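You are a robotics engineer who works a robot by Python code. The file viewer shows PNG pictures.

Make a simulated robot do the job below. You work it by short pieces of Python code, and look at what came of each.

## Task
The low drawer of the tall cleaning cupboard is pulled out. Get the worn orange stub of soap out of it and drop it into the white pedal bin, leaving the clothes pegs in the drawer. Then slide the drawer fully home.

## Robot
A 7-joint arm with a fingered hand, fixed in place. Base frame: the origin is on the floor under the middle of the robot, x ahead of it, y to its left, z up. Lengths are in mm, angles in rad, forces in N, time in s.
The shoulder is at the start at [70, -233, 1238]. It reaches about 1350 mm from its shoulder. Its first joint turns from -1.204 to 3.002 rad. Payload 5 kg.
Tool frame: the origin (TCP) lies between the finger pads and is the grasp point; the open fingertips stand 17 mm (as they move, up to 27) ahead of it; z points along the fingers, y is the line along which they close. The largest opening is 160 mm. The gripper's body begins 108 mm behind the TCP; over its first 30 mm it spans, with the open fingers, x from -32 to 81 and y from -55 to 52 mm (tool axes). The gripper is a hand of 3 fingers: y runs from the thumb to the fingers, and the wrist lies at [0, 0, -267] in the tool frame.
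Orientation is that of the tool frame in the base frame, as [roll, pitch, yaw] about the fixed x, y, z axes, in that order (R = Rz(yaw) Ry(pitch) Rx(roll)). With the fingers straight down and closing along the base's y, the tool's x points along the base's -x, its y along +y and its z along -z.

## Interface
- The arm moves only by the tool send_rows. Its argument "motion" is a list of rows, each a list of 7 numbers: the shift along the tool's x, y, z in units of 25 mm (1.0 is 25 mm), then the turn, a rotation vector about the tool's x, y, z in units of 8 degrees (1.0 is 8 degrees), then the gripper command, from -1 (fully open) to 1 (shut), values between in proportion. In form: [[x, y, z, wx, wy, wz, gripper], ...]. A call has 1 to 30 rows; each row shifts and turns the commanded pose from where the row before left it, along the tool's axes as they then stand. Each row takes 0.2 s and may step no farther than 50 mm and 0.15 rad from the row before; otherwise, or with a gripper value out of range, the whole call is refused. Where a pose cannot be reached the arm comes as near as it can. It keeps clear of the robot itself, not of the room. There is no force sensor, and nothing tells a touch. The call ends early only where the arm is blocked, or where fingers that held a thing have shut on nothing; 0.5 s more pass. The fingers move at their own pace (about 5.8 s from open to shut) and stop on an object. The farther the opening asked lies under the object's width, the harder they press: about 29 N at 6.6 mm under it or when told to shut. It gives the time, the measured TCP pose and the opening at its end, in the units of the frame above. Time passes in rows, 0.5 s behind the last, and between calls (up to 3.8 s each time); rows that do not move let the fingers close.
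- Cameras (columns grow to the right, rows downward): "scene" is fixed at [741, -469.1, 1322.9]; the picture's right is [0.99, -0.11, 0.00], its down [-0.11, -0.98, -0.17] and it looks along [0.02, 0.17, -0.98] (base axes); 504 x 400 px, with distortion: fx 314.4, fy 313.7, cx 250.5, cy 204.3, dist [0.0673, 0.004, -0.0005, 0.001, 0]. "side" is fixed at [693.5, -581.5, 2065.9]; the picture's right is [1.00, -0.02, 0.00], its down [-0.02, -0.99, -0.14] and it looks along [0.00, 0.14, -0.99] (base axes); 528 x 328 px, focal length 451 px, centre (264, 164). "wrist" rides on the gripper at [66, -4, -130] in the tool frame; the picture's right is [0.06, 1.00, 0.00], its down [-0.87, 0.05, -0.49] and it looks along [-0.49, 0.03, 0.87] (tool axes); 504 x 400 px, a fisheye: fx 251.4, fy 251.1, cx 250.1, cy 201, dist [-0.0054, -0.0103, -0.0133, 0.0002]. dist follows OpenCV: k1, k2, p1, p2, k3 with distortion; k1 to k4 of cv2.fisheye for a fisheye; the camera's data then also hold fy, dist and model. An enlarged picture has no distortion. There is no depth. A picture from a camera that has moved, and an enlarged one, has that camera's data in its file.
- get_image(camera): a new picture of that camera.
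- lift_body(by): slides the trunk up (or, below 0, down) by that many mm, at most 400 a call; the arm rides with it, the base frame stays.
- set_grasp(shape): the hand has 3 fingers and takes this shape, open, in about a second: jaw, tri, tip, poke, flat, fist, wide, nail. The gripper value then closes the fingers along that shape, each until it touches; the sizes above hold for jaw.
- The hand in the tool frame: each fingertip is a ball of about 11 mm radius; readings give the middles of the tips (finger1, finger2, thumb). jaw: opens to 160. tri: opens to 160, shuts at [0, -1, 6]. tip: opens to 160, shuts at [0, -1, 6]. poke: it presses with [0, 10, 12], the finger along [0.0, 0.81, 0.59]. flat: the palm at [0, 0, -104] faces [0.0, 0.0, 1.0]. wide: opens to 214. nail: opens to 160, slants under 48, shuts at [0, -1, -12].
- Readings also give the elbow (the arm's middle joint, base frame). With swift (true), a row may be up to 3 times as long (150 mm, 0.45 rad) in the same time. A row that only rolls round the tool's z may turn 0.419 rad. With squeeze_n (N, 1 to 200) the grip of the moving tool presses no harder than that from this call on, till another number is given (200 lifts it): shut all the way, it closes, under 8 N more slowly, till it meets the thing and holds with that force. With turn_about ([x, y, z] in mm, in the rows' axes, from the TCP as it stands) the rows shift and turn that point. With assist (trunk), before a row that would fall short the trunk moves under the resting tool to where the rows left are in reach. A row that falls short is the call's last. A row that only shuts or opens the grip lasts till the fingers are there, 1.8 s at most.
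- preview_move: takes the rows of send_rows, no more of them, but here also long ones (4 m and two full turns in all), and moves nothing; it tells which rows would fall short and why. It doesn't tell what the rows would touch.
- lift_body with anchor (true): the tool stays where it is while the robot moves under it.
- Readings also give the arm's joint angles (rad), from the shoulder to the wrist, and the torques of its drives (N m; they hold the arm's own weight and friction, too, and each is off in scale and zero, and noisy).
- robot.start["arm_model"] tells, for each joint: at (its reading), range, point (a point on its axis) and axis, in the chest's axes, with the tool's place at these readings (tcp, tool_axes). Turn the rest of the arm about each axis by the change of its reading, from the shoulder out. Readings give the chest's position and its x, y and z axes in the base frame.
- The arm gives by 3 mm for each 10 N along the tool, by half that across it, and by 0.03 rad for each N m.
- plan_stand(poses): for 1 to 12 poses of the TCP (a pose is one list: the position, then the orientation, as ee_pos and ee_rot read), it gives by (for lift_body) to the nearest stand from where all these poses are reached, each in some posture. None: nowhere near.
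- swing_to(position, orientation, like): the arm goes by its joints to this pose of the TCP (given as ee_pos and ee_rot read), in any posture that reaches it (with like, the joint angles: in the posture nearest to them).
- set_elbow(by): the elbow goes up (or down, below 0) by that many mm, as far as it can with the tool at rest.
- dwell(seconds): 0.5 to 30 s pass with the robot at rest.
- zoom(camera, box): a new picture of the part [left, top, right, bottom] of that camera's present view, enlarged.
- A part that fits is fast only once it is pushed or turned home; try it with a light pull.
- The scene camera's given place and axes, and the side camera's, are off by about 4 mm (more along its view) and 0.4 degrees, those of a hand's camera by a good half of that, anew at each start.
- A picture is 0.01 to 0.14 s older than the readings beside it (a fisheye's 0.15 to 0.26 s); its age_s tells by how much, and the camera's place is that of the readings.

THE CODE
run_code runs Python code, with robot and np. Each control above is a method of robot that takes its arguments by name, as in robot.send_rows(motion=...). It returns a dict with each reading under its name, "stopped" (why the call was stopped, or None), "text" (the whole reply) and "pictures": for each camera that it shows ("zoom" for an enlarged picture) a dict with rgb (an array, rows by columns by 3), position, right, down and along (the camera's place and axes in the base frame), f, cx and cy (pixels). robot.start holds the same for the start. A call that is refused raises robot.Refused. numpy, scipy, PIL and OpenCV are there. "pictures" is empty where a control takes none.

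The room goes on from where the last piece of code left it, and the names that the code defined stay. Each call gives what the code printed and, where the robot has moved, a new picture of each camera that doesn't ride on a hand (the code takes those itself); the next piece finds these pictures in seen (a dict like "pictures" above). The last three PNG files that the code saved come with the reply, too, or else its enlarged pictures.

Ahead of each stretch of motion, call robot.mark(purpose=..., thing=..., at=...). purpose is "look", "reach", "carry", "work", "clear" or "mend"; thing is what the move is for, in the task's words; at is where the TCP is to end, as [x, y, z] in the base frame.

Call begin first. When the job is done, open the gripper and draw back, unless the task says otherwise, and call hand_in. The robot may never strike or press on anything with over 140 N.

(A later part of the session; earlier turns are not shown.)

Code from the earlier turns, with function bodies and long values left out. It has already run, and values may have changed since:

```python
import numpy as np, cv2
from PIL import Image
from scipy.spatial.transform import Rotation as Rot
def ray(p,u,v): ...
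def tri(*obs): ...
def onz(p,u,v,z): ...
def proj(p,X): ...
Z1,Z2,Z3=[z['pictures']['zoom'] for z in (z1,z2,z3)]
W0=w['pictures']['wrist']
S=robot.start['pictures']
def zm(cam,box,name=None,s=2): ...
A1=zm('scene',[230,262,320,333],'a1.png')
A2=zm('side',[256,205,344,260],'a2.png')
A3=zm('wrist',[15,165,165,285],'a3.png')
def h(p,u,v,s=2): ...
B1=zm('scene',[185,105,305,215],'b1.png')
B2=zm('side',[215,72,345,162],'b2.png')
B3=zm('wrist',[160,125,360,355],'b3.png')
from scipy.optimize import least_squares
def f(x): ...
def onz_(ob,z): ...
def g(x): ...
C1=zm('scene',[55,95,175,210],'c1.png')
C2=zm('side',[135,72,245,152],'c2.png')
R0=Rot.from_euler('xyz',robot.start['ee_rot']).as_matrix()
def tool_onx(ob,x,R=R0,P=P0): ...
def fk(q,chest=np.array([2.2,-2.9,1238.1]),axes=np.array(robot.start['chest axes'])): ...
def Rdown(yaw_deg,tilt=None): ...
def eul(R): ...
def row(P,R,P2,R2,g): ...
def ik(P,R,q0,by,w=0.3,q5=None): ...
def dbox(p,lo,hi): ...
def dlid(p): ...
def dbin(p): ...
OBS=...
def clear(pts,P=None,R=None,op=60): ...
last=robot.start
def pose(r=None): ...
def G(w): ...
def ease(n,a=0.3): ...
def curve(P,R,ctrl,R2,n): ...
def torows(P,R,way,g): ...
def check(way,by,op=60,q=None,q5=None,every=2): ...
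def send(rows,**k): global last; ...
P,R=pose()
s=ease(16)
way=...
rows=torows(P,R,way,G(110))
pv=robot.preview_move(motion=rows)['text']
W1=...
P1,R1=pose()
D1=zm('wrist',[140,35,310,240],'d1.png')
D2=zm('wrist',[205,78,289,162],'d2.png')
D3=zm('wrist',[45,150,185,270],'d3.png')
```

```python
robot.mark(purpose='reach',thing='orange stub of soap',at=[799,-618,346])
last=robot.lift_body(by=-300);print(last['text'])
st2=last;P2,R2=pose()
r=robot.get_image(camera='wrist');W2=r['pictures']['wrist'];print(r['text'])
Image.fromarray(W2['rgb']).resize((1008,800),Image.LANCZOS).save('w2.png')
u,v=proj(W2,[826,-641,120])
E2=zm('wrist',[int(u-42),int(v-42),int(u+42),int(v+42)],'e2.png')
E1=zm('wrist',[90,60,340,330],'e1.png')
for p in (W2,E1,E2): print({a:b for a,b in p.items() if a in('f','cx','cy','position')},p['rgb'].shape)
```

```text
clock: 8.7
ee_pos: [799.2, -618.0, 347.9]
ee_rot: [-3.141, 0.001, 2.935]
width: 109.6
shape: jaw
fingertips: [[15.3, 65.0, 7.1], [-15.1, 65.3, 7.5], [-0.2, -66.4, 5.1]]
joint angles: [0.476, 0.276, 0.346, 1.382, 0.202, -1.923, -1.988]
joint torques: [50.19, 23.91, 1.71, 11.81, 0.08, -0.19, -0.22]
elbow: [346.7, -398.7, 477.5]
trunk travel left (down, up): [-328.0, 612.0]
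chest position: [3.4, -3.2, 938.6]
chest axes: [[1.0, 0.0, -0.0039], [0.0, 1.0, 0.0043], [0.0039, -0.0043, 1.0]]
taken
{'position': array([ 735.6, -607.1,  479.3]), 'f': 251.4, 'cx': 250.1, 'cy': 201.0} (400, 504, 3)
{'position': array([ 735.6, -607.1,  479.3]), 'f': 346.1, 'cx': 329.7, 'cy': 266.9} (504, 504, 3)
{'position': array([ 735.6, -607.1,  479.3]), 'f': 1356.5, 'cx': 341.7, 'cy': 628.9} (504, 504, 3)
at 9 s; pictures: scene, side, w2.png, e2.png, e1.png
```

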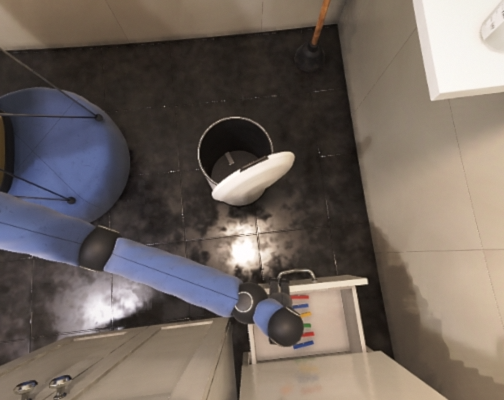

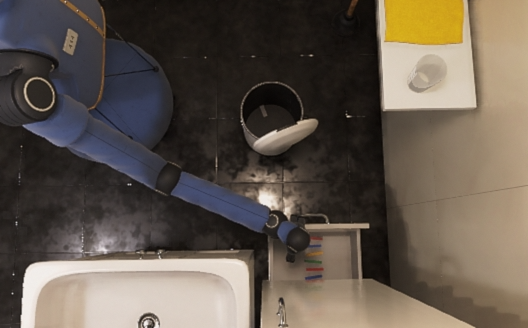

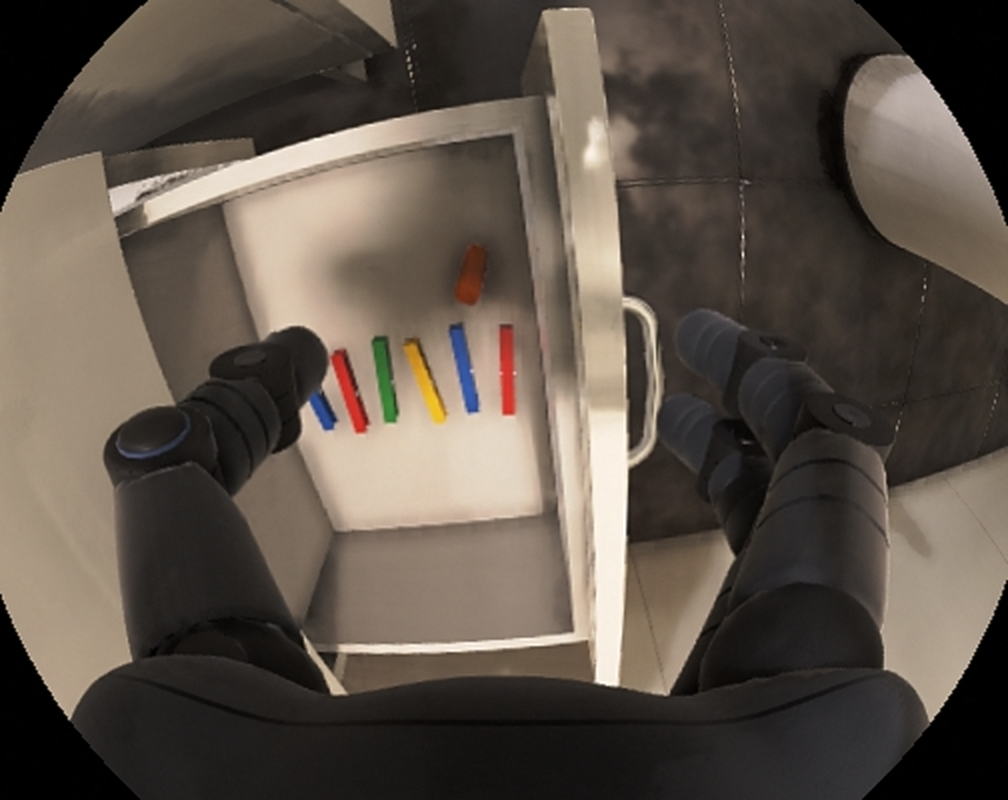

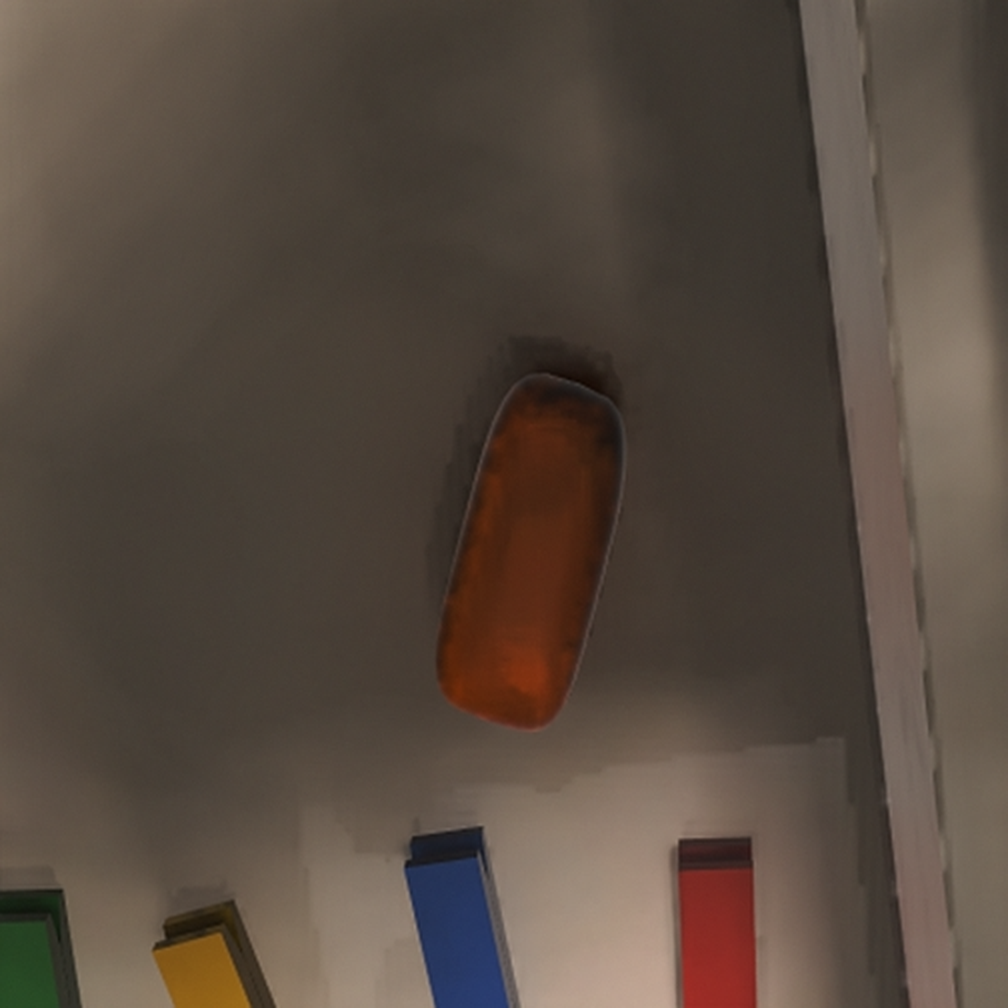

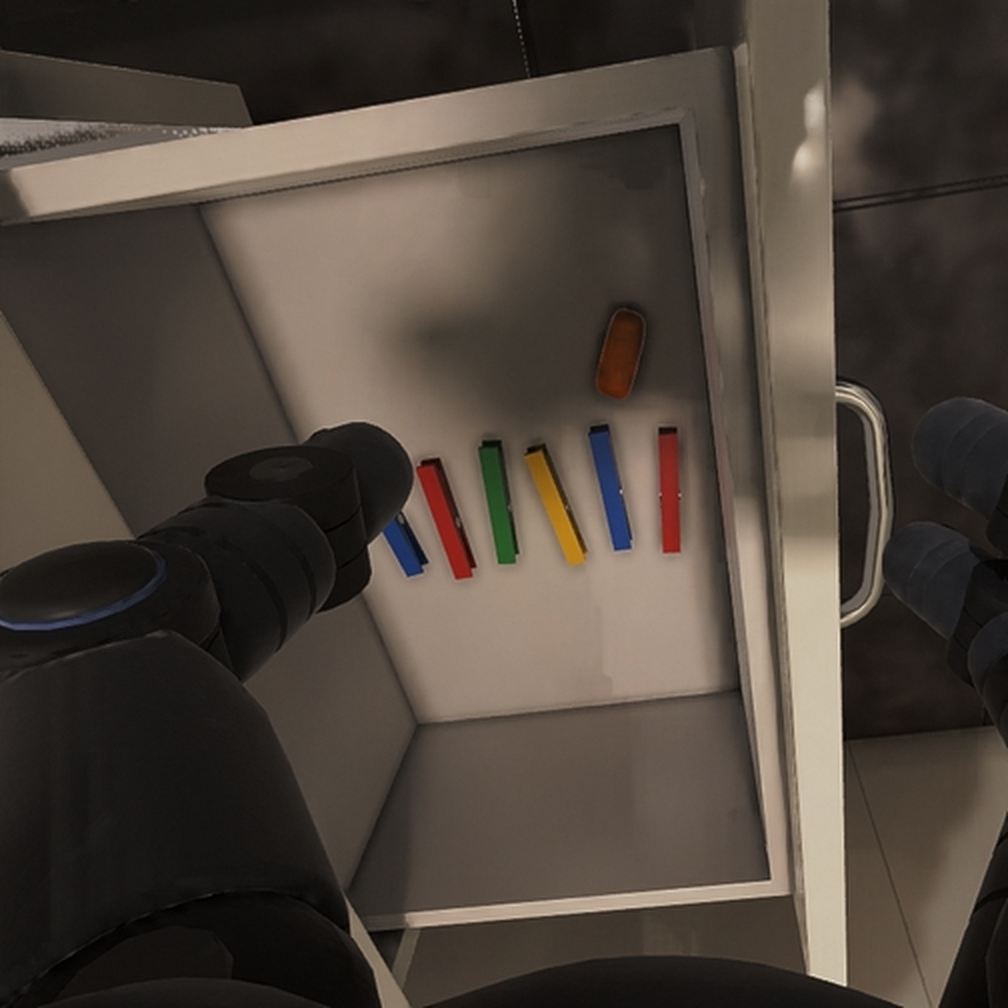

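```python
# view -> (camera group, pose id)
VIEW={}
def reg(ps,grp,pid=None,R=None):
    for p in ps: VIEW[id(p)]=(grp,pid,R)
reg([Z1,A1,B1,C1,S['scene']],0);reg([Z2,A2,B2,C2,S['side']],1)
reg([W0,A3,B3],2,0,R0);reg([W1,D1,D2],2,1,R1);reg([W2,E1,E2],2,2,R2)
OB={'soap':[h(A1,529,468),h(A2,469,443),h(D2,457,401),h(E2,531,552)],
'redR':[h(A1,882,411),h(A2,796,421),h(D2,550,883),h(E1,663,553)],
'redL':[h(A1,659,411),h(A2,591,404),h(D2,540,587),h(E2,679,869)],
'blueR':[h(A1,878,501),h(A2,783,502),h(D2,438,878),h(E1,613,551)],
'blueL':[h(A1,655,530),h(A2,578,509),h(D2,385,586),h(E2,405,868)],
'yelR':[h(A1,909,588),h(A2,804,582),h(D2,334,917),h(E1,568,566)],
'yelL':[h(A1,693,645),h(A2,601,614),h(D2,241,638),h(E2,154,950)],
'red2R':[h(D2,70,952),h(E1,455,580)],
'floorBR':[(Z1,392,299),h(D1,420,826),h(E1,419,724)],
'floorBL':[h(D1,285,341),h(E1,199,205)],
'floorFR':[h(D1,713,789),h(E1,738,690)],
'topFR':[(Z1,400,106),(Z2,385,103),h(D1,731,887),h(E1,773,880)],
'topFL':[h(A1,228,417),h(A2,204,331),h(D1,662,273),h(E1,693,109)],
'panelL':[h(A1,56,340),h(A2,71,242),h(D1,722,138),h(W2,591,9)],
'panelLin':[h(A1,62,402),h(A2,73,296),h(D1,680,143),h(W2,542,10)],
'panelR':[(Z1,447,73),(Z2,425,77),h(D1,791,967)],
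'doorL':[(Z1,55,347),(Z2,76,264),h(D1,218,225),h(W2,102,153)],
'carcL':[(Z1,58,306),h(D1,313,246),h(E1,240,86)],
'vanity':[h(A3,675,179),h(S['scene'],572,793,2.5),h(D1,508,127),h(W2,397,46)],
'apex':[h(A1,730,97),h(A2,680,113),h(D1,815,578),h(E1,884,520)],
}
def adj(p,x):
    grp,pid,Rt=VIEW[id(p)];c=x[6*grp:6*grp+6];dp=c[:3];dr=c[3:]
    if grp==2:
        e=x[18+6*pid:24+6*pid];dp=Rt@dp+e[:3];dr=Rt@dr+e[3:]
    M=Rot.from_rotvec(dr/1000).as_matrix();q=dict(p);q['position']=p['position']+dp
    for k in('right','down','along'): q[k]=M@p[k]
    return q
def bundle(OB,npose,extra=None):
    names=list(OB);n0=18+6*npose
    x0=np.r_[np.zeros(n0),np.concatenate([tri(*OB[k])[0] for k in names])]
    sig=np.r_[[3,3,6,5,5,5]*2,[2,2,3,3,3,3],[.6,.6,.6,1,1,1]*npose]
    cam={id(o[0]):o[0] for v in OB.values() for o in v}
    loc={k:[(id(p),np.array([ray(p,u,v)[1]@p[a] for a in('right','down','along')]),p['f']) for p,u,v in OB[k]] for k in names}
    def f(x):
        A={i:adj(p,x) for i,p in cam.items()};X={k:x[n0+3*i:n0+3*i+3] for i,k in enumerate(names)};out=[x[:n0]/sig]
        for k in names:
            for i,d,ff in loc[k]:
                p=A[i];v=X[k]-p['position'];c=np.array([v@p['right'],v@p['down'],v@p['along']]);c/=np.linalg.norm(c)
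                out.append((c-d/np.linalg.norm(d))*min(ff,1300)/0.7)
        if extra: out.append(np.array(extra(X)))
        return np.concatenate(out)
    s=least_squares(f,x0,loss='soft_l1');cov=np.linalg.inv(s.jac.T@s.jac);sd=np.sqrt(np.diag(cov))
    print(s.x[:n0].reshape(-1,6).round(1),s.cost)
    for i,k in enumerate(names): print(k,s.x[n0+3*i:n0+3*i+3].round(1),sd[n0+3*i:n0+3*i+3].round(1))
    return s.x
def extra(X):
    zs=[X[k][2] for k in('redR','redL','blueR','blueL','yelR','yelL','red2R')]
    return [(z-np.mean(zs))/.5 for z in zs]+[(X['floorBR'][2]-X['floorFR'][2])/.5,(X['floorBR'][2]-X['floorBL'][2])/.5,(X['topFR'][2]-X['topFL'][2])/.5,(X['panelL'][2]-X['panelR'][2])/.5,(X['panelL'][2]-X['panelLin'][2])/.5,(X['topFR'][0]-X['floorFR'][0])/.5,(X['topFR'][1]-X['floorFR'][1])/.5]
xb=bundle(OB,3,extra)
```

```text
[[-0.4 -0.2 -2.3 -4.1 -4.8 -0.1]
 [-0.2 -0.3 -2.2 -0.2 -0.8  0. ]
 [-0.2  0.3 -1.1 -3.6  1.4  0. ]
 [-0.   0.  -0.   0.   0.  -0. ]
 [ 0.1 -0.   0.2  0.4 -0.2  0.3]
 [-0.1  0.1 -0.1 -0.1  0.3 -0.3]] 19.21815419254623
soap [ 825.2 -638.3  129.7] [2.4 2.4 5. ]
redR [ 940.6 -633.   136.6] [2.4 2.4 4. ]
redL [ 868.4 -625.1  136.6] [2.3 2.3 4. ]
blueR [ 935.3 -660.8  136.6] [2.4 2.4 4. ]
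blueL [ 862.9 -661.6  136.6] [2.3 2.3 4. ]
yelR [ 941.5 -688.5  136.6] [2.4 2.4 4. ]
yelL [ 869.8 -697.9  136.5] [2.3 2.4 4. ]
red2R [ 941.  -757.   136.6] [2.5 2.5 4. ]
floorBR [1059.5 -821.7  126.2] [2.7 2.8 4.2]
floorBL [ 730.3 -819.   126.2] [2.4 2.8 4.2]
floorFR [1061.  -598.1  126.1] [2.5 2.5 4.2]
topFR [1061.  -597.6  264.2] [2.5 2.3 3.7]
topFL [ 729.5 -596.1  264.3] [2.1 2.1 3.8]
panelL [ 686.1 -566.5  294.4] [2.1 2.1 3.9]
panelLin [ 685.8 -583.7  294.4] [2.1 2.1 3.9]
panelR [1104.1 -567.4  294.4] [2.6 2.3 3.9]
doorL [ 686.5 -776.5  298.8] [2.1 2.4 3.8]
carcL [ 684.2 -796.2   94.1] [2.5 3.2 6.8]
vanity [ 645.3 -667.9  103. ] [2.4 2.4 4.5]
apex [ 895.5 -526.1  204.8] [2.3 2.3 4.7]
at 9 s; pictures: none, as the robot has not moved
```

```python
def finger(op):
    t=np.array([op/2+11,6.5]);b=np.array([40,-107.])
    for a in np.radians(np.arange(-10,20,0.5)):
        d=t-25.5*np.array([np.sin(a),np.cos(a)]);D=np.linalg.norm(d-b)
        if D<=98.9: break
    D=min(D,99);al=np.arctan2(*(d-b))+np.arccos(np.clip((3600+D*D-39**2)/(120*D),-1,1))
    return b,b+60*np.array([np.sin(al),np.cos(al)]),d,t
def handsph(op):
    b,k,d,t=finger(op);sp=[]
    for x,s in((15,1),(-15,1),(0,-1)):
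        for a,c,r0,r1 in((b,k,15,14.5),(k,d,14.5,12),(d,t,12,11)):
            for u in np.linspace(0,1,6):
                p=a+(c-a)*u;sp.append((np.array([x,s*p[0],p[1]]),r0+(r1-r0)*u+(s<0)))
    sp+=[(np.array(v,float),r) for v,r in(([0,0,-180],35),([0,0,-220],35),([0,0,-267],39),([0,22,-125],35),([0,-22,-125],35),([66,-4,-125],17),([66,-4,-145],17))]
    return sp
BOX={'wall':([716,-597,110],[1074,-584,264]),'panel':([686,-584,110],[1104,-566,295]),'door':([686,-800,298],[1104,-776.5,2000]),'rail':([686,-900,275],[1104,-796,2000]),
'left':([716,-833,110],[730,-584,264]),'rear':([716,-833,110],[1074,-819,264])}
def hclear(P,R,op):
    sp=[(P+R@v,r) for v,r in handsph(op)]
    return {k:round(float(min(dbox(p,*b)-r for p,r in sp)),1) for k,b in BOX.items()}
OBS['vanity']=lambda p:dbox(p,[-50,-1200,0],[646,-665,900]);OBS['cupb']=lambda p:dbox(p,[686,-1200,298],[1104,-776.5,2000]);OBS['front']=lambda p:dbox(p,*BOX['panel'])
from scipy.interpolate import PchipInterpolator as PC
P,R=pose();Rg=Rdown(-12)
kn=[0,3,6,9,12,14,17,22,26]
K=np.array([[*P,110],[807,-648,341,92],[816,-676,318,90],[820,-681,280,90],[821,-682,243,90],[821,-690,221,92],[821,-700,202,108],[821,-706,186,136],[821,-707,182,150]])
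F=PC([-1]+kn+[27],np.vstack([K[0],K,K[-1]]))(np.arange(1,27))
way=[(f[:3],Rg) for f in F]
for f in F: print(f.round(),hclear(f[:3],Rg,f[3]))
check(way,-300,every=5)
check([(np.array([821,-699,144.]),Rg)],-300);check([(np.array([821,-707,182.]),Rg)],-300,q5=-0.1);check([(np.array([821,-707,182.]),Rg)],-300,q5=0.5)
rows=torows(P,R,way,[G(w) for w in F[:,3]])
print(robot.preview_move(motion=rows)['text'])
```

```text
[ 801. -624.  347.  106.] {'wall': 67.9, 'panel': 34.4, 'door': 65.4, 'rail': 84.9, 'left': 83.5, 'rear': 141.3}
[ 804. -636.  344.   97.] {'wall': 62.9, 'panel': 31.9, 'door': 54.0, 'rail': 73.5, 'left': 84.0, 'rear': 133.0}
[ 807. -648.  341.   92.] {'wall': 59.5, 'panel': 28.8, 'door': 42.7, 'rail': 62.2, 'left': 84.0, 'rear': 123.1}
[ 810. -659.  336.   91.] {'wall': 54.2, 'panel': 26.9, 'door': 31.9, 'rail': 51.4, 'left': 82.4, 'rear': 111.4}
[ 813. -670.  327.   90.] {'wall': 47.8, 'panel': 26.9, 'door': 21.3, 'rail': 40.8, 'left': 79.6, 'rear': 98.3}
[ 816. -676.  318.   90.] {'wall': 41.0, 'panel': 26.9, 'door': 15.0, 'rail': 34.5, 'left': 76.2, 'rear': 88.2}
[ 818. -678.  307.   90.] {'wall': 32.2, 'panel': 25.9, 'door': 12.6, 'rail': 32.1, 'left': 72.3, 'rear': 81.1}
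[ 819. -680.  293.   90.] {'wall': 23.0, 'panel': 24.6, 'door': 10.9, 'rail': 30.4, 'left': 68.8, 'rear': 75.2}
[ 820. -681.  280.   90.] {'wall': 16.8, 'panel': 21.9, 'door': 10.0, 'rail': 29.5, 'left': 66.9, 'rear': 71.4}
[ 820. -681.  267.   90.] {'wall': 14.3, 'panel': 18.1, 'door': 9.6, 'rail': 29.1, 'left': 66.4, 'rear': 68.4}
[ 821. -682.  255.   90.] {'wall': 11.9, 'panel': 13.9, 'door': 9.4, 'rail': 28.9, 'left': 65.8, 'rear': 63.9}
[ 821. -682.  243.   90.] {'wall': 8.7, 'panel': 10.7, 'door': 9.0, 'rail': 28.5, 'left': 64.5, 'rear': 59.4}
[ 821. -685.  231.   91.] {'wall': 7.5, 'panel': 13.5, 'door': 8.2, 'rail': 25.1, 'left': 62.9, 'rear': 52.2}
[ 821. -690.  221.   92.] {'wall': 8.3, 'panel': 18.1, 'door': 9.2, 'rail': 20.2, 'left': 61.7, 'rear': 44.6}
[ 821. -694.  213.   96.] {'wall': 9.1, 'panel': 21.3, 'door': 10.0, 'rail': 16.3, 'left': 60.7, 'rear': 39.2}
[ 821. -697.  207.  102.] {'wall': 11.2, 'panel': 24.2, 'door': 9.1, 'rail': 13.7, 'left': 55.7, 'rear': 34.5}
[ 821. -700.  202.  108.] {'wall': 13.3, 'panel': 26.3, 'door': 9.9, 'rail': 13.0, 'left': 51.0, 'rear': 31.4}
[ 821. -702.  198.  114.] {'wall': 14.7, 'panel': 27.7, 'door': 10.0, 'rail': 13.9, 'left': 47.1, 'rear': 29.4}
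[ 821. -703.  194.  120.] {'wall': 16.2, 'panel': 29.2, 'door': 11.0, 'rail': 14.6, 'left': 43.6, 'rear': 27.8}
[ 821. -704.  191.  126.] {'wall': 15.8, 'panel': 28.8, 'door': 12.4, 'rail': 15.6, 'left': 40.6, 'rear': 25.0}
[ 821. -705.  188.  131.] {'wall': 14.0, 'panel': 27.0, 'door': 12.8, 'rail': 17.3, 'left': 38.2, 'rear': 21.3}
[ 821. -706.  186.  136.] {'wall': 12.3, 'panel': 25.3, 'door': 13.7, 'rail': 19.5, 'left': 36.5, 'rear': 18.4}
[ 821. -706.  185.  141.] {'wall': 11.5, 'panel': 24.5, 'door': 13.6, 'rail': 20.7, 'left': 35.2, 'rear': 16.8}
[ 821. -707.  183.  145.] {'wall': 11.5, 'panel': 24.5, 'door': 13.3, 'rail': 20.7, 'left': 34.1, 'rear': 16.3}
[ 821. -707.  182.  149.] {'wall': 11.6, 'panel': 24.6, 'door': 13.1, 'rail': 21.1, 'left': 33.3, 'rear': 15.9}
[ 821. -707.  182.  150.] {'wall': 11.8, 'panel': 24.8, 'door': 13.0, 'rail': 20.9, 'left': 33.0, 'rear': 15.9}
0 [ 801. -624.  347.] [ 0.49  0.28  0.35  1.35  0.2  -1.91 -1.99] 0.0 [ 352. -400.  481.] {'vanity': 77, 'cupb': 84, 'lid': 162, 'bin': 282, 'front': 28}
5 [ 816. -676.  318.] [ 0.54  0.31  0.4   1.19  0.18 -1.81 -2.03] 0.0 [ 373. -419.  502.] {'vanity': 43, 'cupb': 32, 'lid': 183, 'bin': 297, 'front': 39}
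10 [ 821. -682.  255.] [ 0.55  0.3   0.42  1.06  0.17 -1.68 -2.04] 0.0 [ 377. -414.  503.] {'vanity': 43, 'cupb': 26, 'lid': 178, 'bin': 286, 'front': 27}
15 [ 821. -697.  207.] [ 0.57  0.31  0.45  0.93  0.16 -1.57 -2.05] 0.0 [ 384. -420.  511.] {'vanity': 33, 'cupb': 22, 'lid': 183, 'bin': 287, 'front': 42}
20 [ 821. -705.  188.] [ 0.58  0.32  0.46  0.87  0.15 -1.52 -2.06] 0.0 [ 389. -425.  516.] {'vanity': 26, 'cupb': 14, 'lid': 187, 'bin': 289, 'front': 50}
25 [ 821. -707.  182.] [ 0.59  0.32  0.46  0.85  0.14 -1.51 -2.06] 0.0 [ 390. -426.  518.] {'vanity': 25, 'cupb': 12, 'lid': 187, 'bin': 289, 'front': 51}
0 [ 821. -699.  144.] [ 0.59  0.32  0.46  0.77  0.11 -1.43 -2.02] 0.0 [ 394. -425.  520.] {'vanity': 29, 'cupb': 28, 'lid': 184, 'bin': 283, 'front': 43}
0 [ 821. -707.  182.] [ 0.57  0.34  0.47  0.85 -0.1  -1.51 -1.83] 0.0 [ 383. -437.  517.] {'vanity': 6, 'cupb': 12, 'lid': 203, 'bin': 304, 'front': 51}
0 [ 821. -707.  182.] [ 0.63  0.3   0.45  0.8   0.5  -1.48 -2.4 ] 0.0 [ 411. -415.  529.] {'vanity': 52, 'cupb': 12, 'lid': 163, 'bin': 272, 'front': 51}
every row is in reach
fingertips at the last pose, as now bent (base frame): [[820.0, -641.0, 175.0], [849.0, -647.0, 175.0], [807.0, -773.0, 177.0]]
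at 9 s; pictures: scene, side
```

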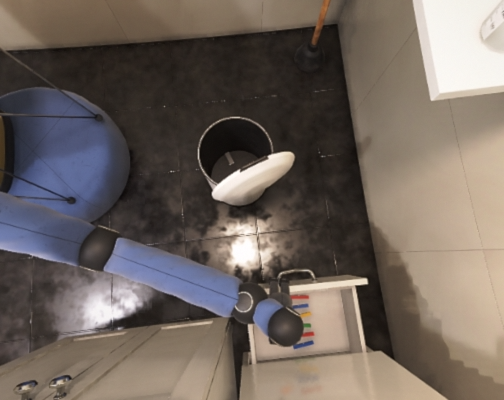

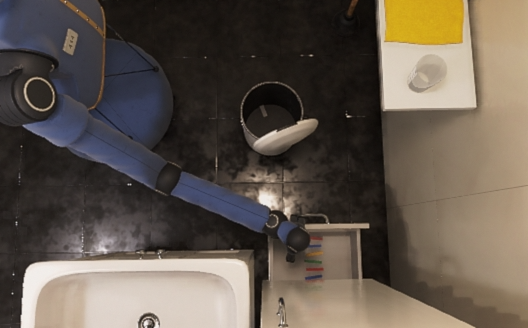

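```python
K=np.array([[*P,110],[807,-648,341,92],[815,-676,318,90],[818,-681,280,90],[819,-682,243,90],[819,-690,221,92],[819,-699,202,108],[819,-703,186,136],[819,-703,182,150]])
F=PC([-1]+kn+[27],np.vstack([K[0],K,K[-1]]))(np.arange(1,27))
way=[(f[:3],Rg) for f in F]
print(min(min(hclear(f[:3],Rg,f[3]).values()) for f in F))
robot.mark(purpose='reach',thing='orange stub of soap',at=[819,-703,182])
send(torows(P,R,way,[G(w) for w in F[:,3]]))
st3=last;P3,R3=pose()
W3=robot.get_image(camera='wrist')['pictures']['wrist']
def sv(p,name,g=0.7,s=2):
    hh,w=p['rgb'].shape[:2];Image.fromarray((255*(p['rgb']/255.)**g).astype(np.uint8)).resize((w*s,hh*s),Image.LANCZOS).save(name)
sv(W3,'w3.png')
F1=zm('wrist',[275,100,425,250]);sv(F1,'f1.png')
F2=zm('wrist',[110,130,370,300]);sv(F2,'f2.png')
```

```text
7.5
clock: 14.5
ee_pos: [818.7, -703.8, 180.8]
ee_rot: [-3.141, -0.001, 2.93]
width: 150.1
shape: jaw
fingertips: [[14.8, 85.5, 6.9], [-15.2, 84.3, 5.7], [0.3, -86.6, 5.2]]
joint angles: [0.564, 0.316, 0.459, 0.901, 0.099, -1.534, -2.011]
joint torques: [53.53, 27.76, -0.29, 12.43, 0.21, -0.35, -0.18]
elbow: [381.4, -422.1, 509.5]
joints allow a turn about the tool's z of: [6.283, -2.618]
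trunk travel left (down, up): [-328.0, 612.0]
chest position: [3.6, -3.6, 938.5]
chest axes: [[1.0, 0.0, -0.0042], [0.0, 1.0, 0.0047], [0.0042, -0.0047, 1.0]] 
stopped None
at 14 s; pictures: scene, side, w3.png, f1.png, f2.png
```

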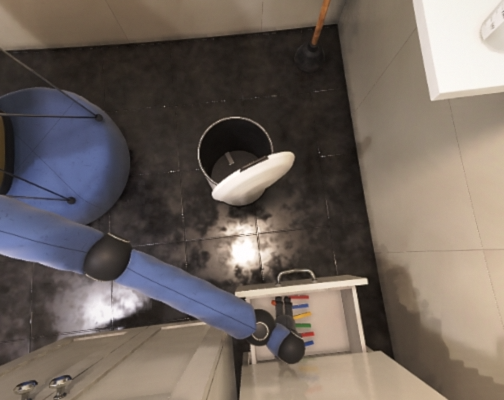

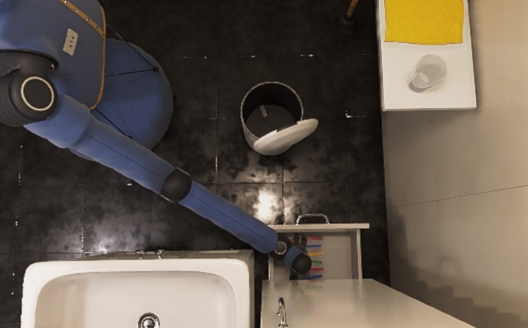

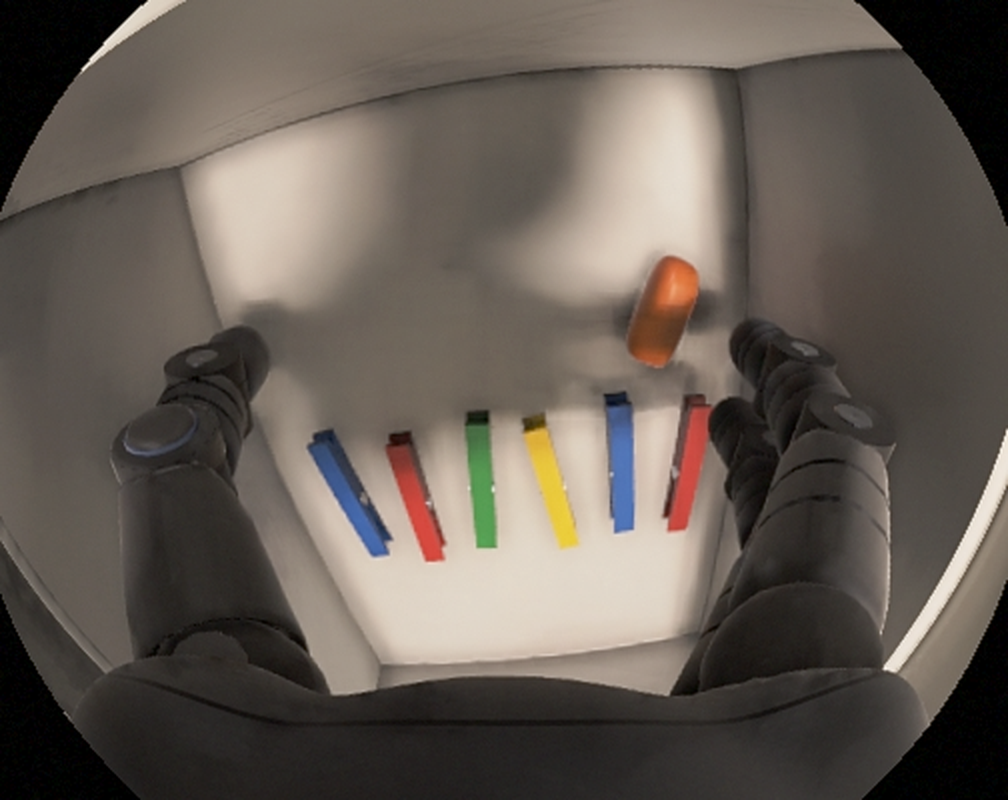

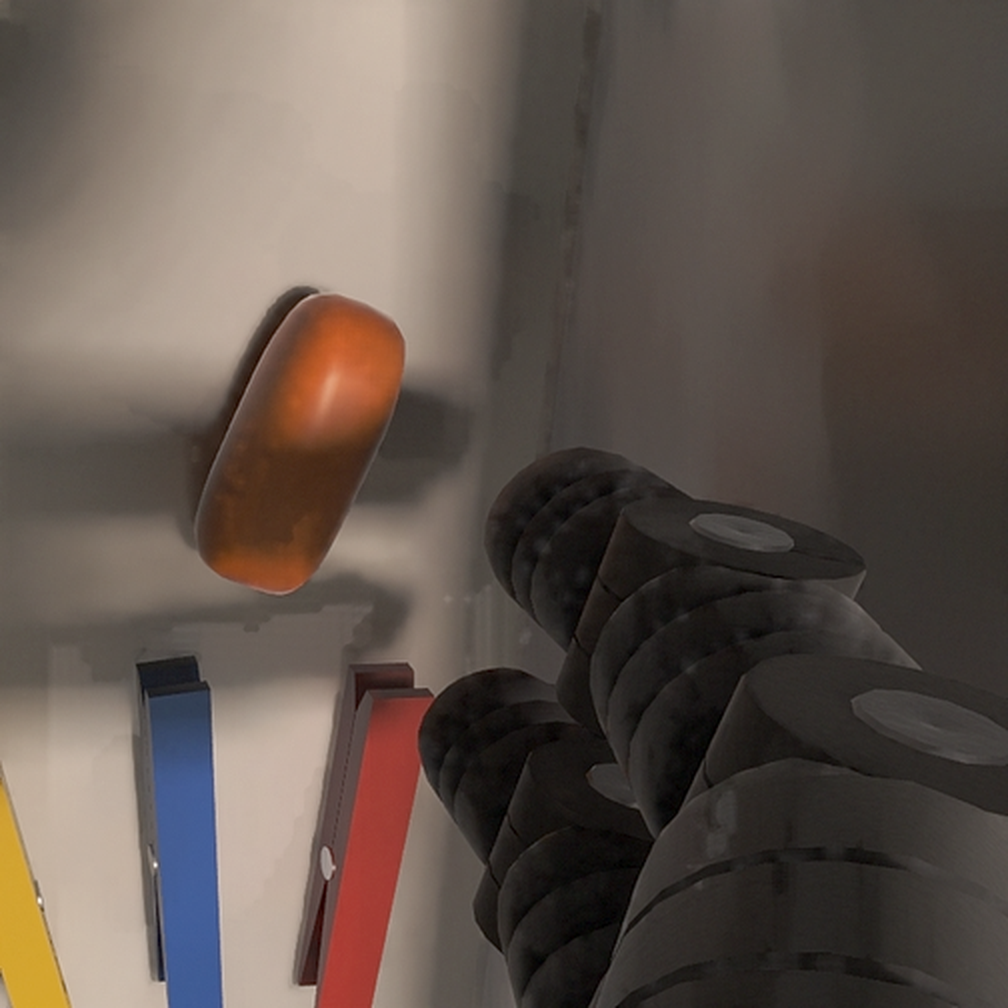

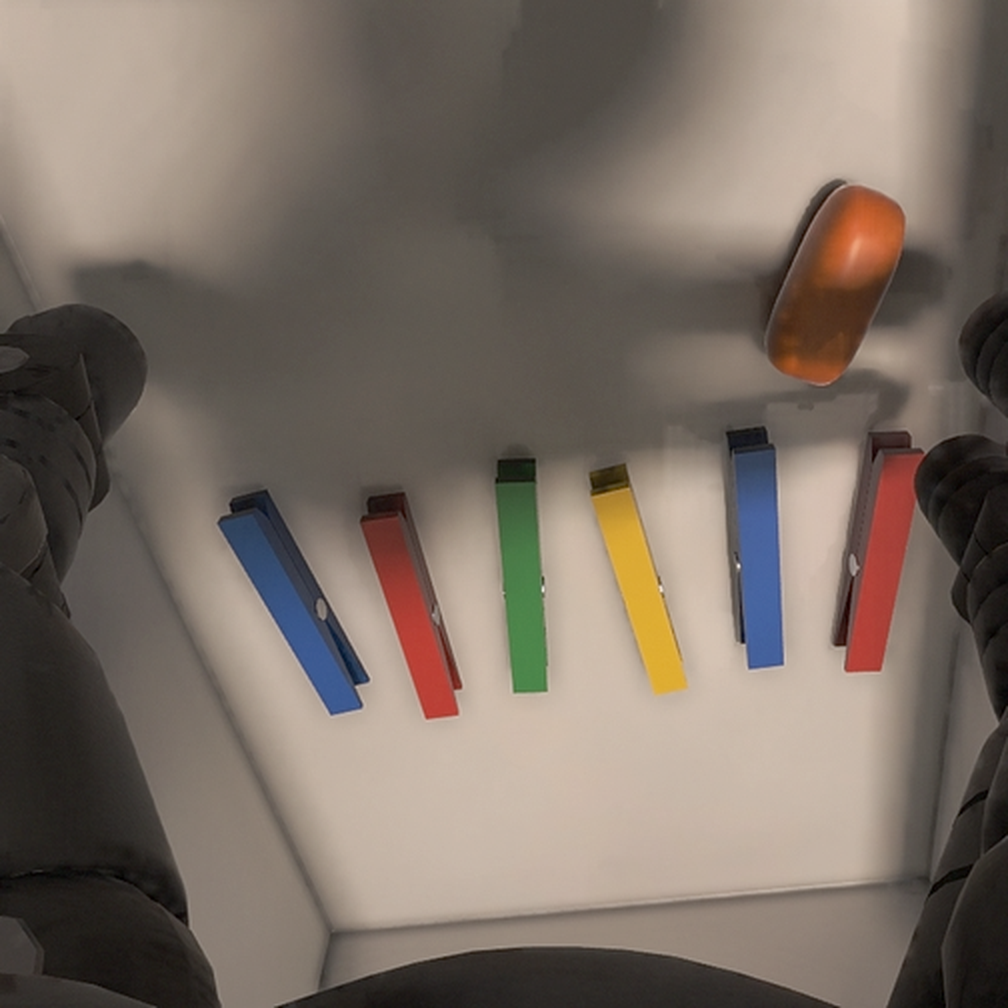

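```python
reg([W3,F1,F2],2,3,R3)
OB['soap'].append(h(F1,300,444))
OB['redR'].append(h(F2,845,671));OB['redL'].append(h(F1,373,699))
OB['blueR'].append(h(F2,749,669));OB['blueL'].append(h(F1,149,698))
OB['yelR'].append(h(F2,655,695));OB['yelL'].append(h(F2,591,498));OB['red2R'].append(h(F2,426,719))
OB['floorBR'].append(h(F2,331,934));OB['floorBL'].append(h(W3,180,166));OB['floorFR'].append(h(F2,927,879))
OB['redLbot']=[h(E2,679,839),h(F1,351,664)];OB['blueLbot']=[h(E2,412,835),h(F1,136,663)]
xb=bundle(OB,4,extra)
aF1,aF2,aW3,aE2=[adj(p,xb) for p in(F1,F2,W3,E2)]
tips=[P3+R3@np.array(t) for t in st3['fingertips']];print(np.round(tips,1))
for t,(p,qs) in zip(tips,((aF1,[(580,448),(520,472),(486,530),(500,585)]),(aF1,[(505,668),(450,685),(419,738),(430,785)]),(aF2,[(75,305),(125,322),(147,370),(135,408)]))):
    print([round(float(np.linalg.norm(np.cross(t-ray(*h(p,*q))[0],ray(*h(p,*q))[1]))),1) for q in qs])
for z in (120,123,126): print(z,[onz(*h(aF1,*q),z) for q in((596,20),(571,240),(551,440))],onz(*h(aW3,738,70),z))
```

```text
[[-0.3  0.4 -3.6 -6.3 -3.7 -0.9]
 [ 0.  -0.3 -4.8 -1.1 -0.1 -0.7]
 [-0.1  0.  -2.1 -1.5  2.4  0.8]
 [-0.   0.  -0.   0.   0.  -0. ]
 [ 0.  -0.1  0.1  0.2  0.1  0.4]
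 [-0.6 -0.5  0.5 -0.8  0.2 -0.6]
 [ 0.7  1.  -0.6  0.7 -0.1  0.1]] 30.09327181031144
soap [ 822.3 -639.4  138. ] [2.2 2.2 4. ]
redR [ 938.6 -634.7  139.2] [2.3 2.3 4. ]
redL [ 866.8 -626.9  139.3] [2.2 2.2 4. ]
blueR [ 933.2 -662.3  139.4] [2.3 2.3 4. ]
blueL [ 861.2 -663.2  139.4] [2.2 2.2 4. ]
yelR [ 939.4 -690.   139.4] [2.3 2.3 4. ]
yelL [ 868.1 -699.4  139.4] [2.2 2.2 4. ]
red2R [ 939.  -758.3  139.4] [2.3 2.3 4. ]
floorBR [1057.  -823.2  129.5] [2.5 2.6 4.1]
floorBL [ 728.5 -820.2  129.6] [2.2 2.6 4.1]
floorFR [1058.2 -599.6  129.3] [2.4 2.4 4.1]
topFR [1058.4 -599.2  266.7] [2.4 2.3 4. ]
topFL [ 728.5 -597.5  266.7] [2.  2.1 4. ]
panelL [ 685.2 -567.9  296.1] [2.1 2.  4.3]
panelLin [ 684.8 -585.1  296.1] [2.  2.  4.3]
panelR [1101.9 -569.2  296.1] [2.5 2.3 4.3]
doorL [ 685.4 -777.4  301.1] [2.  2.3 4.2]
carcL [ 682.8 -797.5   97. ] [2.4 3.1 7. ]
vanity [ 644.  -669.5  105. ] [2.3 2.3 4.7]
apex [ 893.9 -528.   206.9] [2.3 2.2 5. ]
redLbot [ 866.8 -626.9  127.8] [2.2 2.2 4.1]
blueLbot [ 861.1 -663.2  127.5] [2.2 2.2 4.1]
[[ 822.2 -617.1  173.9]
 [ 851.3 -624.6  175. ]
 [ 800.2 -788.4  175.7]]
[7.9, 8.0, 9.7, 11.5]
[8.3, 7.9, 9.0, 10.6]
[9.3, 11.6, 13.3, 14.5]
120 [array([ 773.3, -594.2,  120. ]), array([ 802.7, -594.1,  120. ]), array([ 834.2, -593.5,  120. ])] [ 727.8 -593.6  120. ]
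123 [array([ 773. , -595.7,  123. ]), array([ 802. , -595.6,  123. ]), array([ 833., -595.,  123.])] [ 728.2 -595.1  123. ]
126 [array([ 772.7, -597.3,  126. ]), array([ 801.3, -597.1,  126. ]), array([ 831.7, -596.5,  126. ])] [ 728.6 -596.7  126. ]
at 14 s; pictures: none, as the robot has not moved
```

```python
SIL=[(np.array([15.2,85.3,6.3]),10.7,[h(F1,*q) for q in[(580,448),(520,472),(486,530),(490,565)]]),(np.array([-15.2,85.0,6.0]),10.7,[h(F1,*q) for q in[(505,668),(450,685),(419,738),(422,765)]]),(np.array([0,-86.5,5.1]),11.6,[h(F2,*q) for q in[(75,305),(125,322),(147,370)]])]
def bundle2(OB,npose,extra):
    names=list(OB);n0=18+6*npose
    x0=np.r_[np.zeros(n0),np.concatenate([tri(*OB[k])[0] for k in names])]
    sig=np.r_[[3,3,6,5,5,5]*2,[2,2,3,3,3,3],[.7,.7,.7,1,1,1]*npose]
    cam={id(o[0]):o[0] for v in OB.values() for o in v}
    L=lambda p,u,v:(id(p),np.array([ray(p,u,v)[1]@p[a] for a in('right','down','along')]),p['f'])
    loc={k:[L(*o) for o in OB[k]] for k in names};sl=[(P3+R3@t,r,[L(*o) for o in os]) for t,r,os in SIL]
    def f(x):
        A={i:adj(p,x) for i,p in cam.items()};X={k:x[n0+3*i:n0+3*i+3] for i,k in enumerate(names)};out=[x[:n0]/sig]
        for k in names:
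            for i,d,ff in loc[k]:
                p=A[i];v=X[k]-p['position'];c=np.array([v@p['right'],v@p['down'],v@p['along']]);c/=np.linalg.norm(c)
                out.append((c-d/np.linalg.norm(d))*min(ff,1300)/(0.7 if k!='soap' else 3))
        for t,r,os in sl:
            for i,d,ff in os:
                p=A[i];w=d[0]*p['right']+d[1]*p['down']+d[2]*p['along'];out.append([(np.linalg.norm(np.cross(t-p['position'],w))-r)/0.7])
        out.append(np.array(extra(X)))
        return np.concatenate(out)
    s=least_squares(f,x0,loss='soft_l1',f_scale=2);sd=np.sqrt(np.diag(np.linalg.inv(s.jac.T@s.jac)))
    print(s.x[:n0].reshape(-1,6).round(1),s.cost)
    for i,k in enumerate(names): print(k,s.x[n0+3*i:n0+3*i+3].round(1),sd[n0+3*i:n0+3*i+3].round(1))
    return s.x
xb=bundle2(OB,4,extra)
aF1,aF2,aW3,aE2,aD2=[adj(p,xb) for p in(F1,F2,W3,E2,D2)]
def contour(p,seed):
    a=p['rgb'].astype(float);m=((a[...,0]>1.9*a[...,2])&(a[...,0]>18)).astype(np.uint8)
    cs,_=cv2.findContours(m,cv2.RETR_EXTERNAL,cv2.CHAIN_APPROX_NONE)
    return [c for c in cs if cv2.pointPolygonTest(c,seed,False)>0][0][:,0].astype(float)
CS=[(aF1,contour(F1,(150,222))),(aE2,contour(E2,(265,276))),(aD2,contour(D2,(228,200)))]
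ang=np.linspace(0,2*np.pi,48,endpoint=False);DD=np.c_[np.cos(ang),np.sin(ang)]
e_,w_=np.meshgrid(np.linspace(-np.pi/2,np.pi/2,50),np.linspace(-np.pi,np.pi,100));sp_=lambda v,e:np.sign(v)*np.abs(v)**e
def fs(x):
    X=np.c_[(x[4]*sp_(np.cos(e_),x[7])*sp_(np.cos(w_),x[8])).ravel(),(x[5]*sp_(np.cos(e_),x[7])*sp_(np.sin(w_),x[8])).ravel(),(x[6]*sp_(np.sin(e_),x[7])).ravel()]@Rot.from_euler('z',x[3]).as_matrix().T+x[:3];out=[]
    for p,c in CS:
        v=X-p['position'];uv=np.c_[v@p['right'],v@p['down']]/(v@p['along'])[:,None]*p['f']+[p['cx'],p['cy']]
        out.append((uv@DD.T).max(0)-(c@DD.T).max(0)-0.7)
    return np.concatenate(out)
s=least_squares(fs,[823,-639,135,-0.39,21,9,7,.5,.5],loss='soft_l1');print(s.x.round(2),np.abs(s.fun).mean())
for z in (126,128,130): print(z,[onz(*h(aF1,*q),z) for q in((596,20),(571,240),(551,440))],onz(*h(aW3,738,70),z))
```

```text
[[-1.8 -0.1 -3.7 -6.8 -3.  -0.4]
 [-0.4 -0.3 -4.5 -1.7  0.8  0. ]
 [ 1.7 -1.2 -1.6 -1.   3.1  0.2]
 [-0.   0.  -0.   0.   0.1 -0. ]
 [ 0.2 -0.2  0.3  0.2 -0.1  0.4]
 [-0.7 -0.7  0.4 -0.6  0.3 -0.5]
 [ 0.3  0.8 -0.6  0.6 -0.   0.2]] 31.323461794071953
soap [ 820.1 -640.4  136.5] [1.1 0.7 3.1]
redR [ 936.6 -635.7  138. ] [0.9 0.5 1.1]
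redL [ 864.7 -627.9  138. ] [0.7 0.5 1.1]
blueR [ 931.2 -663.3  138.1] [0.9 0.5 1.1]
blueL [ 859.1 -664.3  138.1] [0.7 0.4 1.1]
yelR [ 937.5 -691.   138.1] [0.9 0.5 1.1]
yelL [ 866.  -700.5  138.1] [0.8 0.4 1.1]
red2R [ 937.1 -759.5  138.1] [0.9 0.5 1.1]
floorBR [1055.1 -824.3  128.4] [1.3 0.9 1.2]
floorBL [ 726.1 -821.7  128.5] [0.8 1.  1.3]
floorFR [1056.2 -600.5  128.1] [1.2 0.8 1.2]
topFR [1056.4 -600.   265.8] [1.2 0.7 1.4]
topFL [ 726.4 -598.5  265.8] [0.7 0.6 1.5]
panelL [ 683.  -568.9  295.6] [0.7 0.6 1.9]
panelLin [ 682.6 -586.1  295.6] [0.7 0.6 2. ]
panelR [1099.8 -570.   295.6] [1.4 0.9 1.9]
doorL [ 683.3 -778.6  300.4] [0.8 1.  2. ]
carcL [ 680.5 -798.8   96. ] [1.  2.1 5.7]
vanity [ 641.8 -670.5  105. ] [1.  1.  3.2]
apex [ 891.6 -529.   207. ] [1.  0.7 2.4]
redLbot [ 864.6 -627.8  126.6] [0.8 0.5 1.3]
blueLbot [ 858.9 -664.3  126.2] [0.9 0.4 1.5]
[ 8.2096e+02 -6.4075e+02  1.3731e+02 -3.9000e-01  2.1610e+01  9.0400e+00
  1.3020e+01  8.9000e-01  4.9000e-01] 1.1910646901077588
126 [array([ 770. , -598.7,  126. ]), array([ 798.5, -598.6,  126. ]), array([ 828.8, -598. ,  126. ])] [ 726.  -598.2  126. ]
128 [array([ 769.8, -599.8,  128. ]), array([ 798. , -599.6,  128. ]), array([ 828., -599.,  128.])] [ 726.3 -599.2  128. ]
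130 [array([ 769.6, -600.8,  130. ]), array([ 797.5, -600.6,  130. ]), array([ 827.2, -600. ,  130. ])] [ 726.6 -600.2  130. ]
at 14 s; pictures: none, as the robot has not moved
```

```python
P,R=pose()
way=curve(P,R,[[814.3,-702.3,170],[814.3,-702,146.3]],Rg,7)
robot.mark(purpose='reach',thing='orange stub of soap',at=[814,-702,146])
send(torows(P,R,way,G(150)))
P4,R4=pose();print([ (P4+R4@np.array(t)).round(1) for t in last['fingertips']])
W4=robot.get_image(camera='wrist')['pictures']['wrist'];sv(W4,'w4.png')
G1=zm('wrist',[300,120,430,250]);sv(G1,'g1.png')
```

```text
clock: 16.3
ee_pos: [813.4, -701.0, 147.5]
ee_rot: [-3.141, -0.001, 2.93]
width: 150.1
shape: jaw
fingertips: [[14.8, 85.5, 6.9], [-15.2, 84.3, 5.7], [0.3, -86.6, 5.2]]
joint angles: [0.565, 0.314, 0.466, 0.833, 0.084, -1.466, -2.0]
joint torques: [53.65, 27.68, -0.08, 12.68, 0.05, -0.2, -0.21]
elbow: [382.1, -422.2, 512.8]
joints allow a turn about the tool's z of: [6.283, -3.665]
trunk travel left (down, up): [-328.0, 612.0]
chest position: [3.6, -3.6, 938.5]
chest axes: [[1.0, 0.0, -0.0042], [0.0, 1.0, 0.0047], [0.0042, -0.0047, 1.0]] 
stopped None
[array([ 816.9, -614.3,  140.6]), array([ 846. , -621.8,  141.7]), array([ 794.9, -785.6,  142.4])]
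at 16 s; pictures: scene, side, w4.png, g1.png
```

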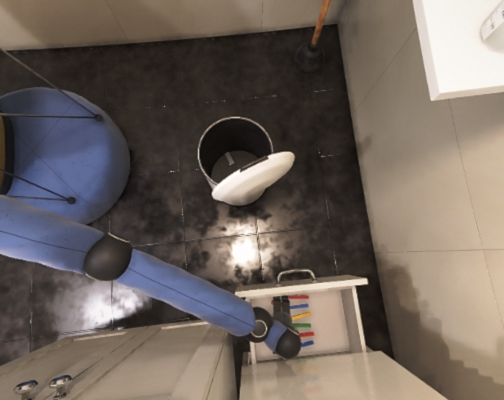

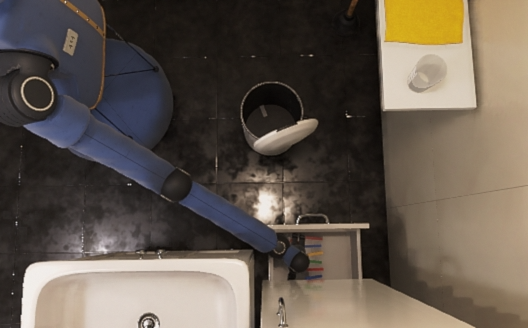

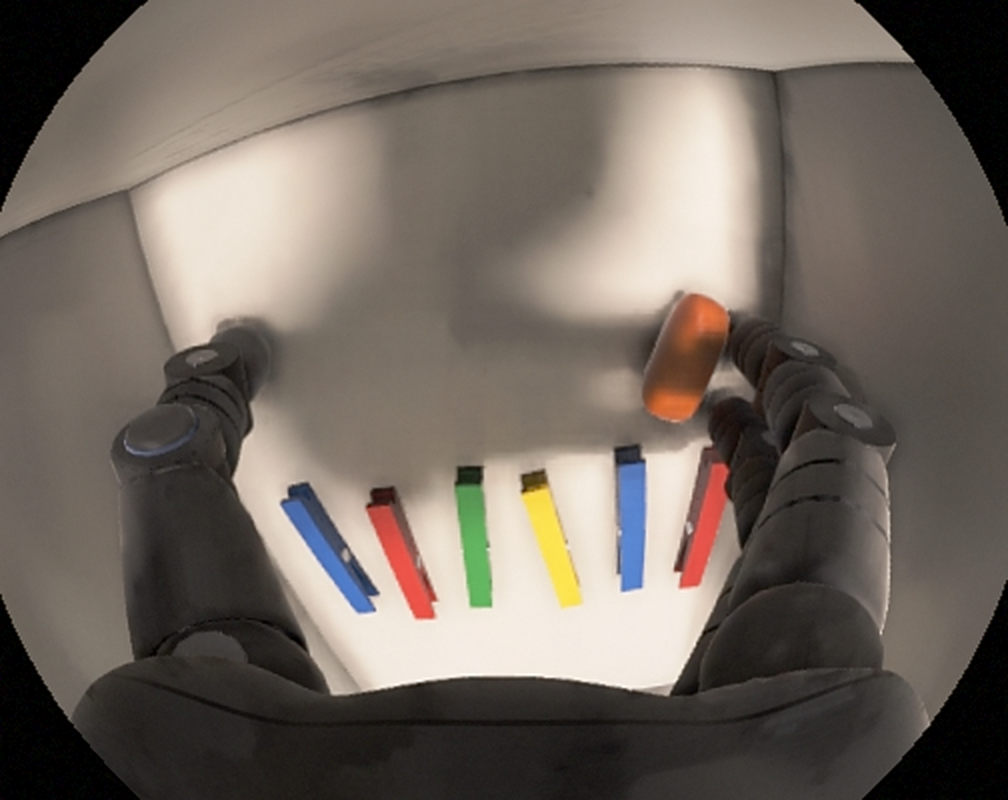

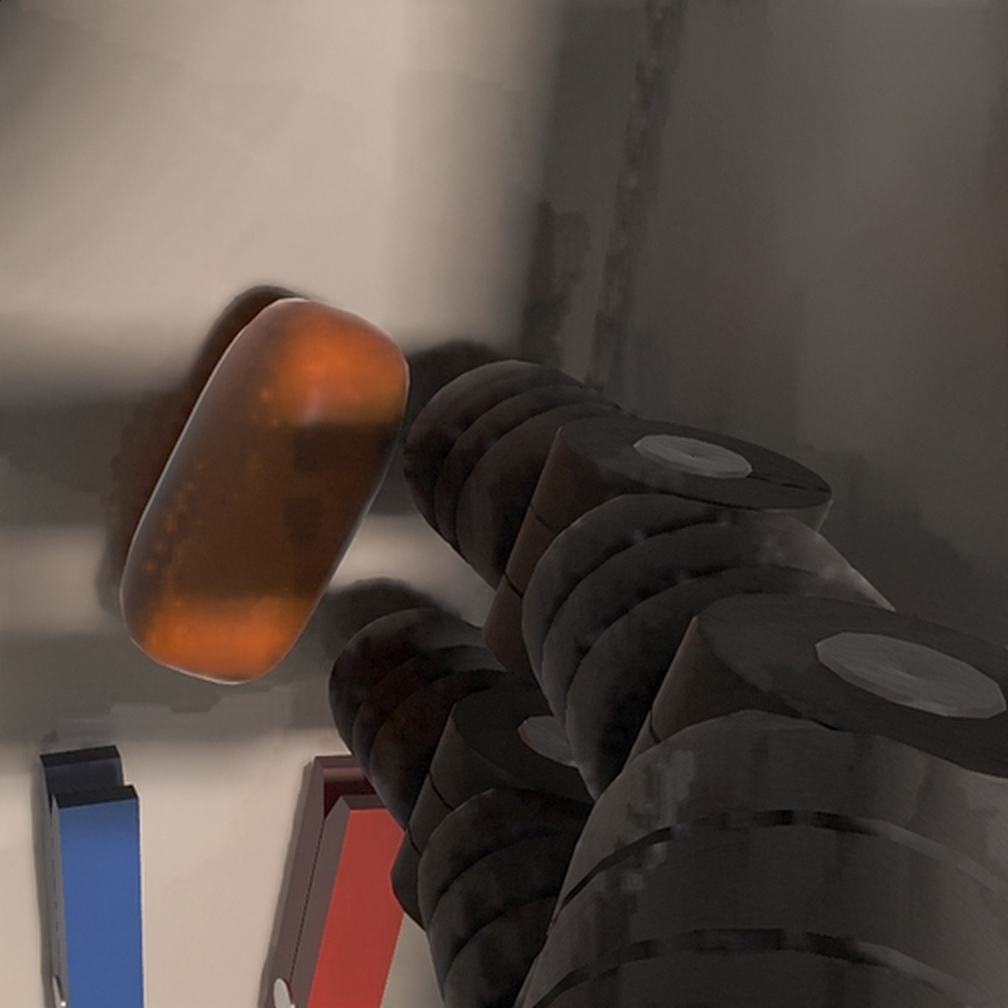

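```python
P,R=pose();n=23
ws=np.linspace(150,28,n+1)[1:];u=np.clip((135-ws)/107,0,1);zz=np.clip(np.arange(1,n+1)/3,0,1)
way=[(P+np.array([3.5*a,17*a,-1.5*b]),R) for a,b in zip(u,zz)]
for k,d in (('wall',[-3,-2,2]),('panel',[-3,-2,1]),('door',[-3,-2,2]),('rail',[-3,-2,2]),('left',[-3,-2,2]),('rear',[-3,-2,2])): BOX[k]=tuple(np.array(b)+d for b in BOX[k])
print([min(hclear(p,r,w).values()) for (p,r),w in zip(way,ws)])
robot.mark(purpose='reach',thing='orange stub of soap',at=[817,-684,146])
send(torows(P,R,way,[G(w) for w in ws]),squeeze_n=10)
W5=robot.get_image(camera='wrist')['pictures']['wrist'];sv(W5,'w5.png')
G2=zm('wrist',[180,115,320,255]);sv(G2,'g2.png')
```

```text
[3.8, 4.3, 4.8, 5.0, 5.1, 5.3, 5.5, 5.6, 5.8, 6.0, 6.1, 6.3, 6.5, 6.7, 6.8, 7.0, 7.2, 7.3, 7.5, 7.7, 7.8, 8.0, 8.2]
clock: 25.4
ee_pos: [817.2, -682.6, 146.2]
ee_rot: [-3.141, -0.001, 2.932]
width: 27.1
shape: jaw
fingertips: [[14.3, 24.9, 6.1], [-14.3, 24.3, 6.2], [-0.7, -26.0, 4.2]]
joint angles: [0.56, 0.291, 0.452, 0.855, 0.155, -1.475, -2.047]
joint torques: [50.94, 26.57, -0.61, 11.92, 0.26, -0.25, -0.17]
elbow: [380.6, -412.0, 508.2]
joints allow a turn about the tool's z of: [6.283, -3.665]
trunk travel left (down, up): [-328.0, 612.0]
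chest position: [3.5, -3.4, 938.2]
chest axes: [[1.0, 0.0, -0.004], [0.0, 1.0, 0.0044], [0.004, -0.0044, 1.0]]
stopped in row 23: the held thing left the tool; the commanded pose is now the measured one 
stopped stopped in row 23: the held thing left the tool; the commanded pose is now the measured one
at 25 s; pictures: scene, side, w5.png, g2.png
```

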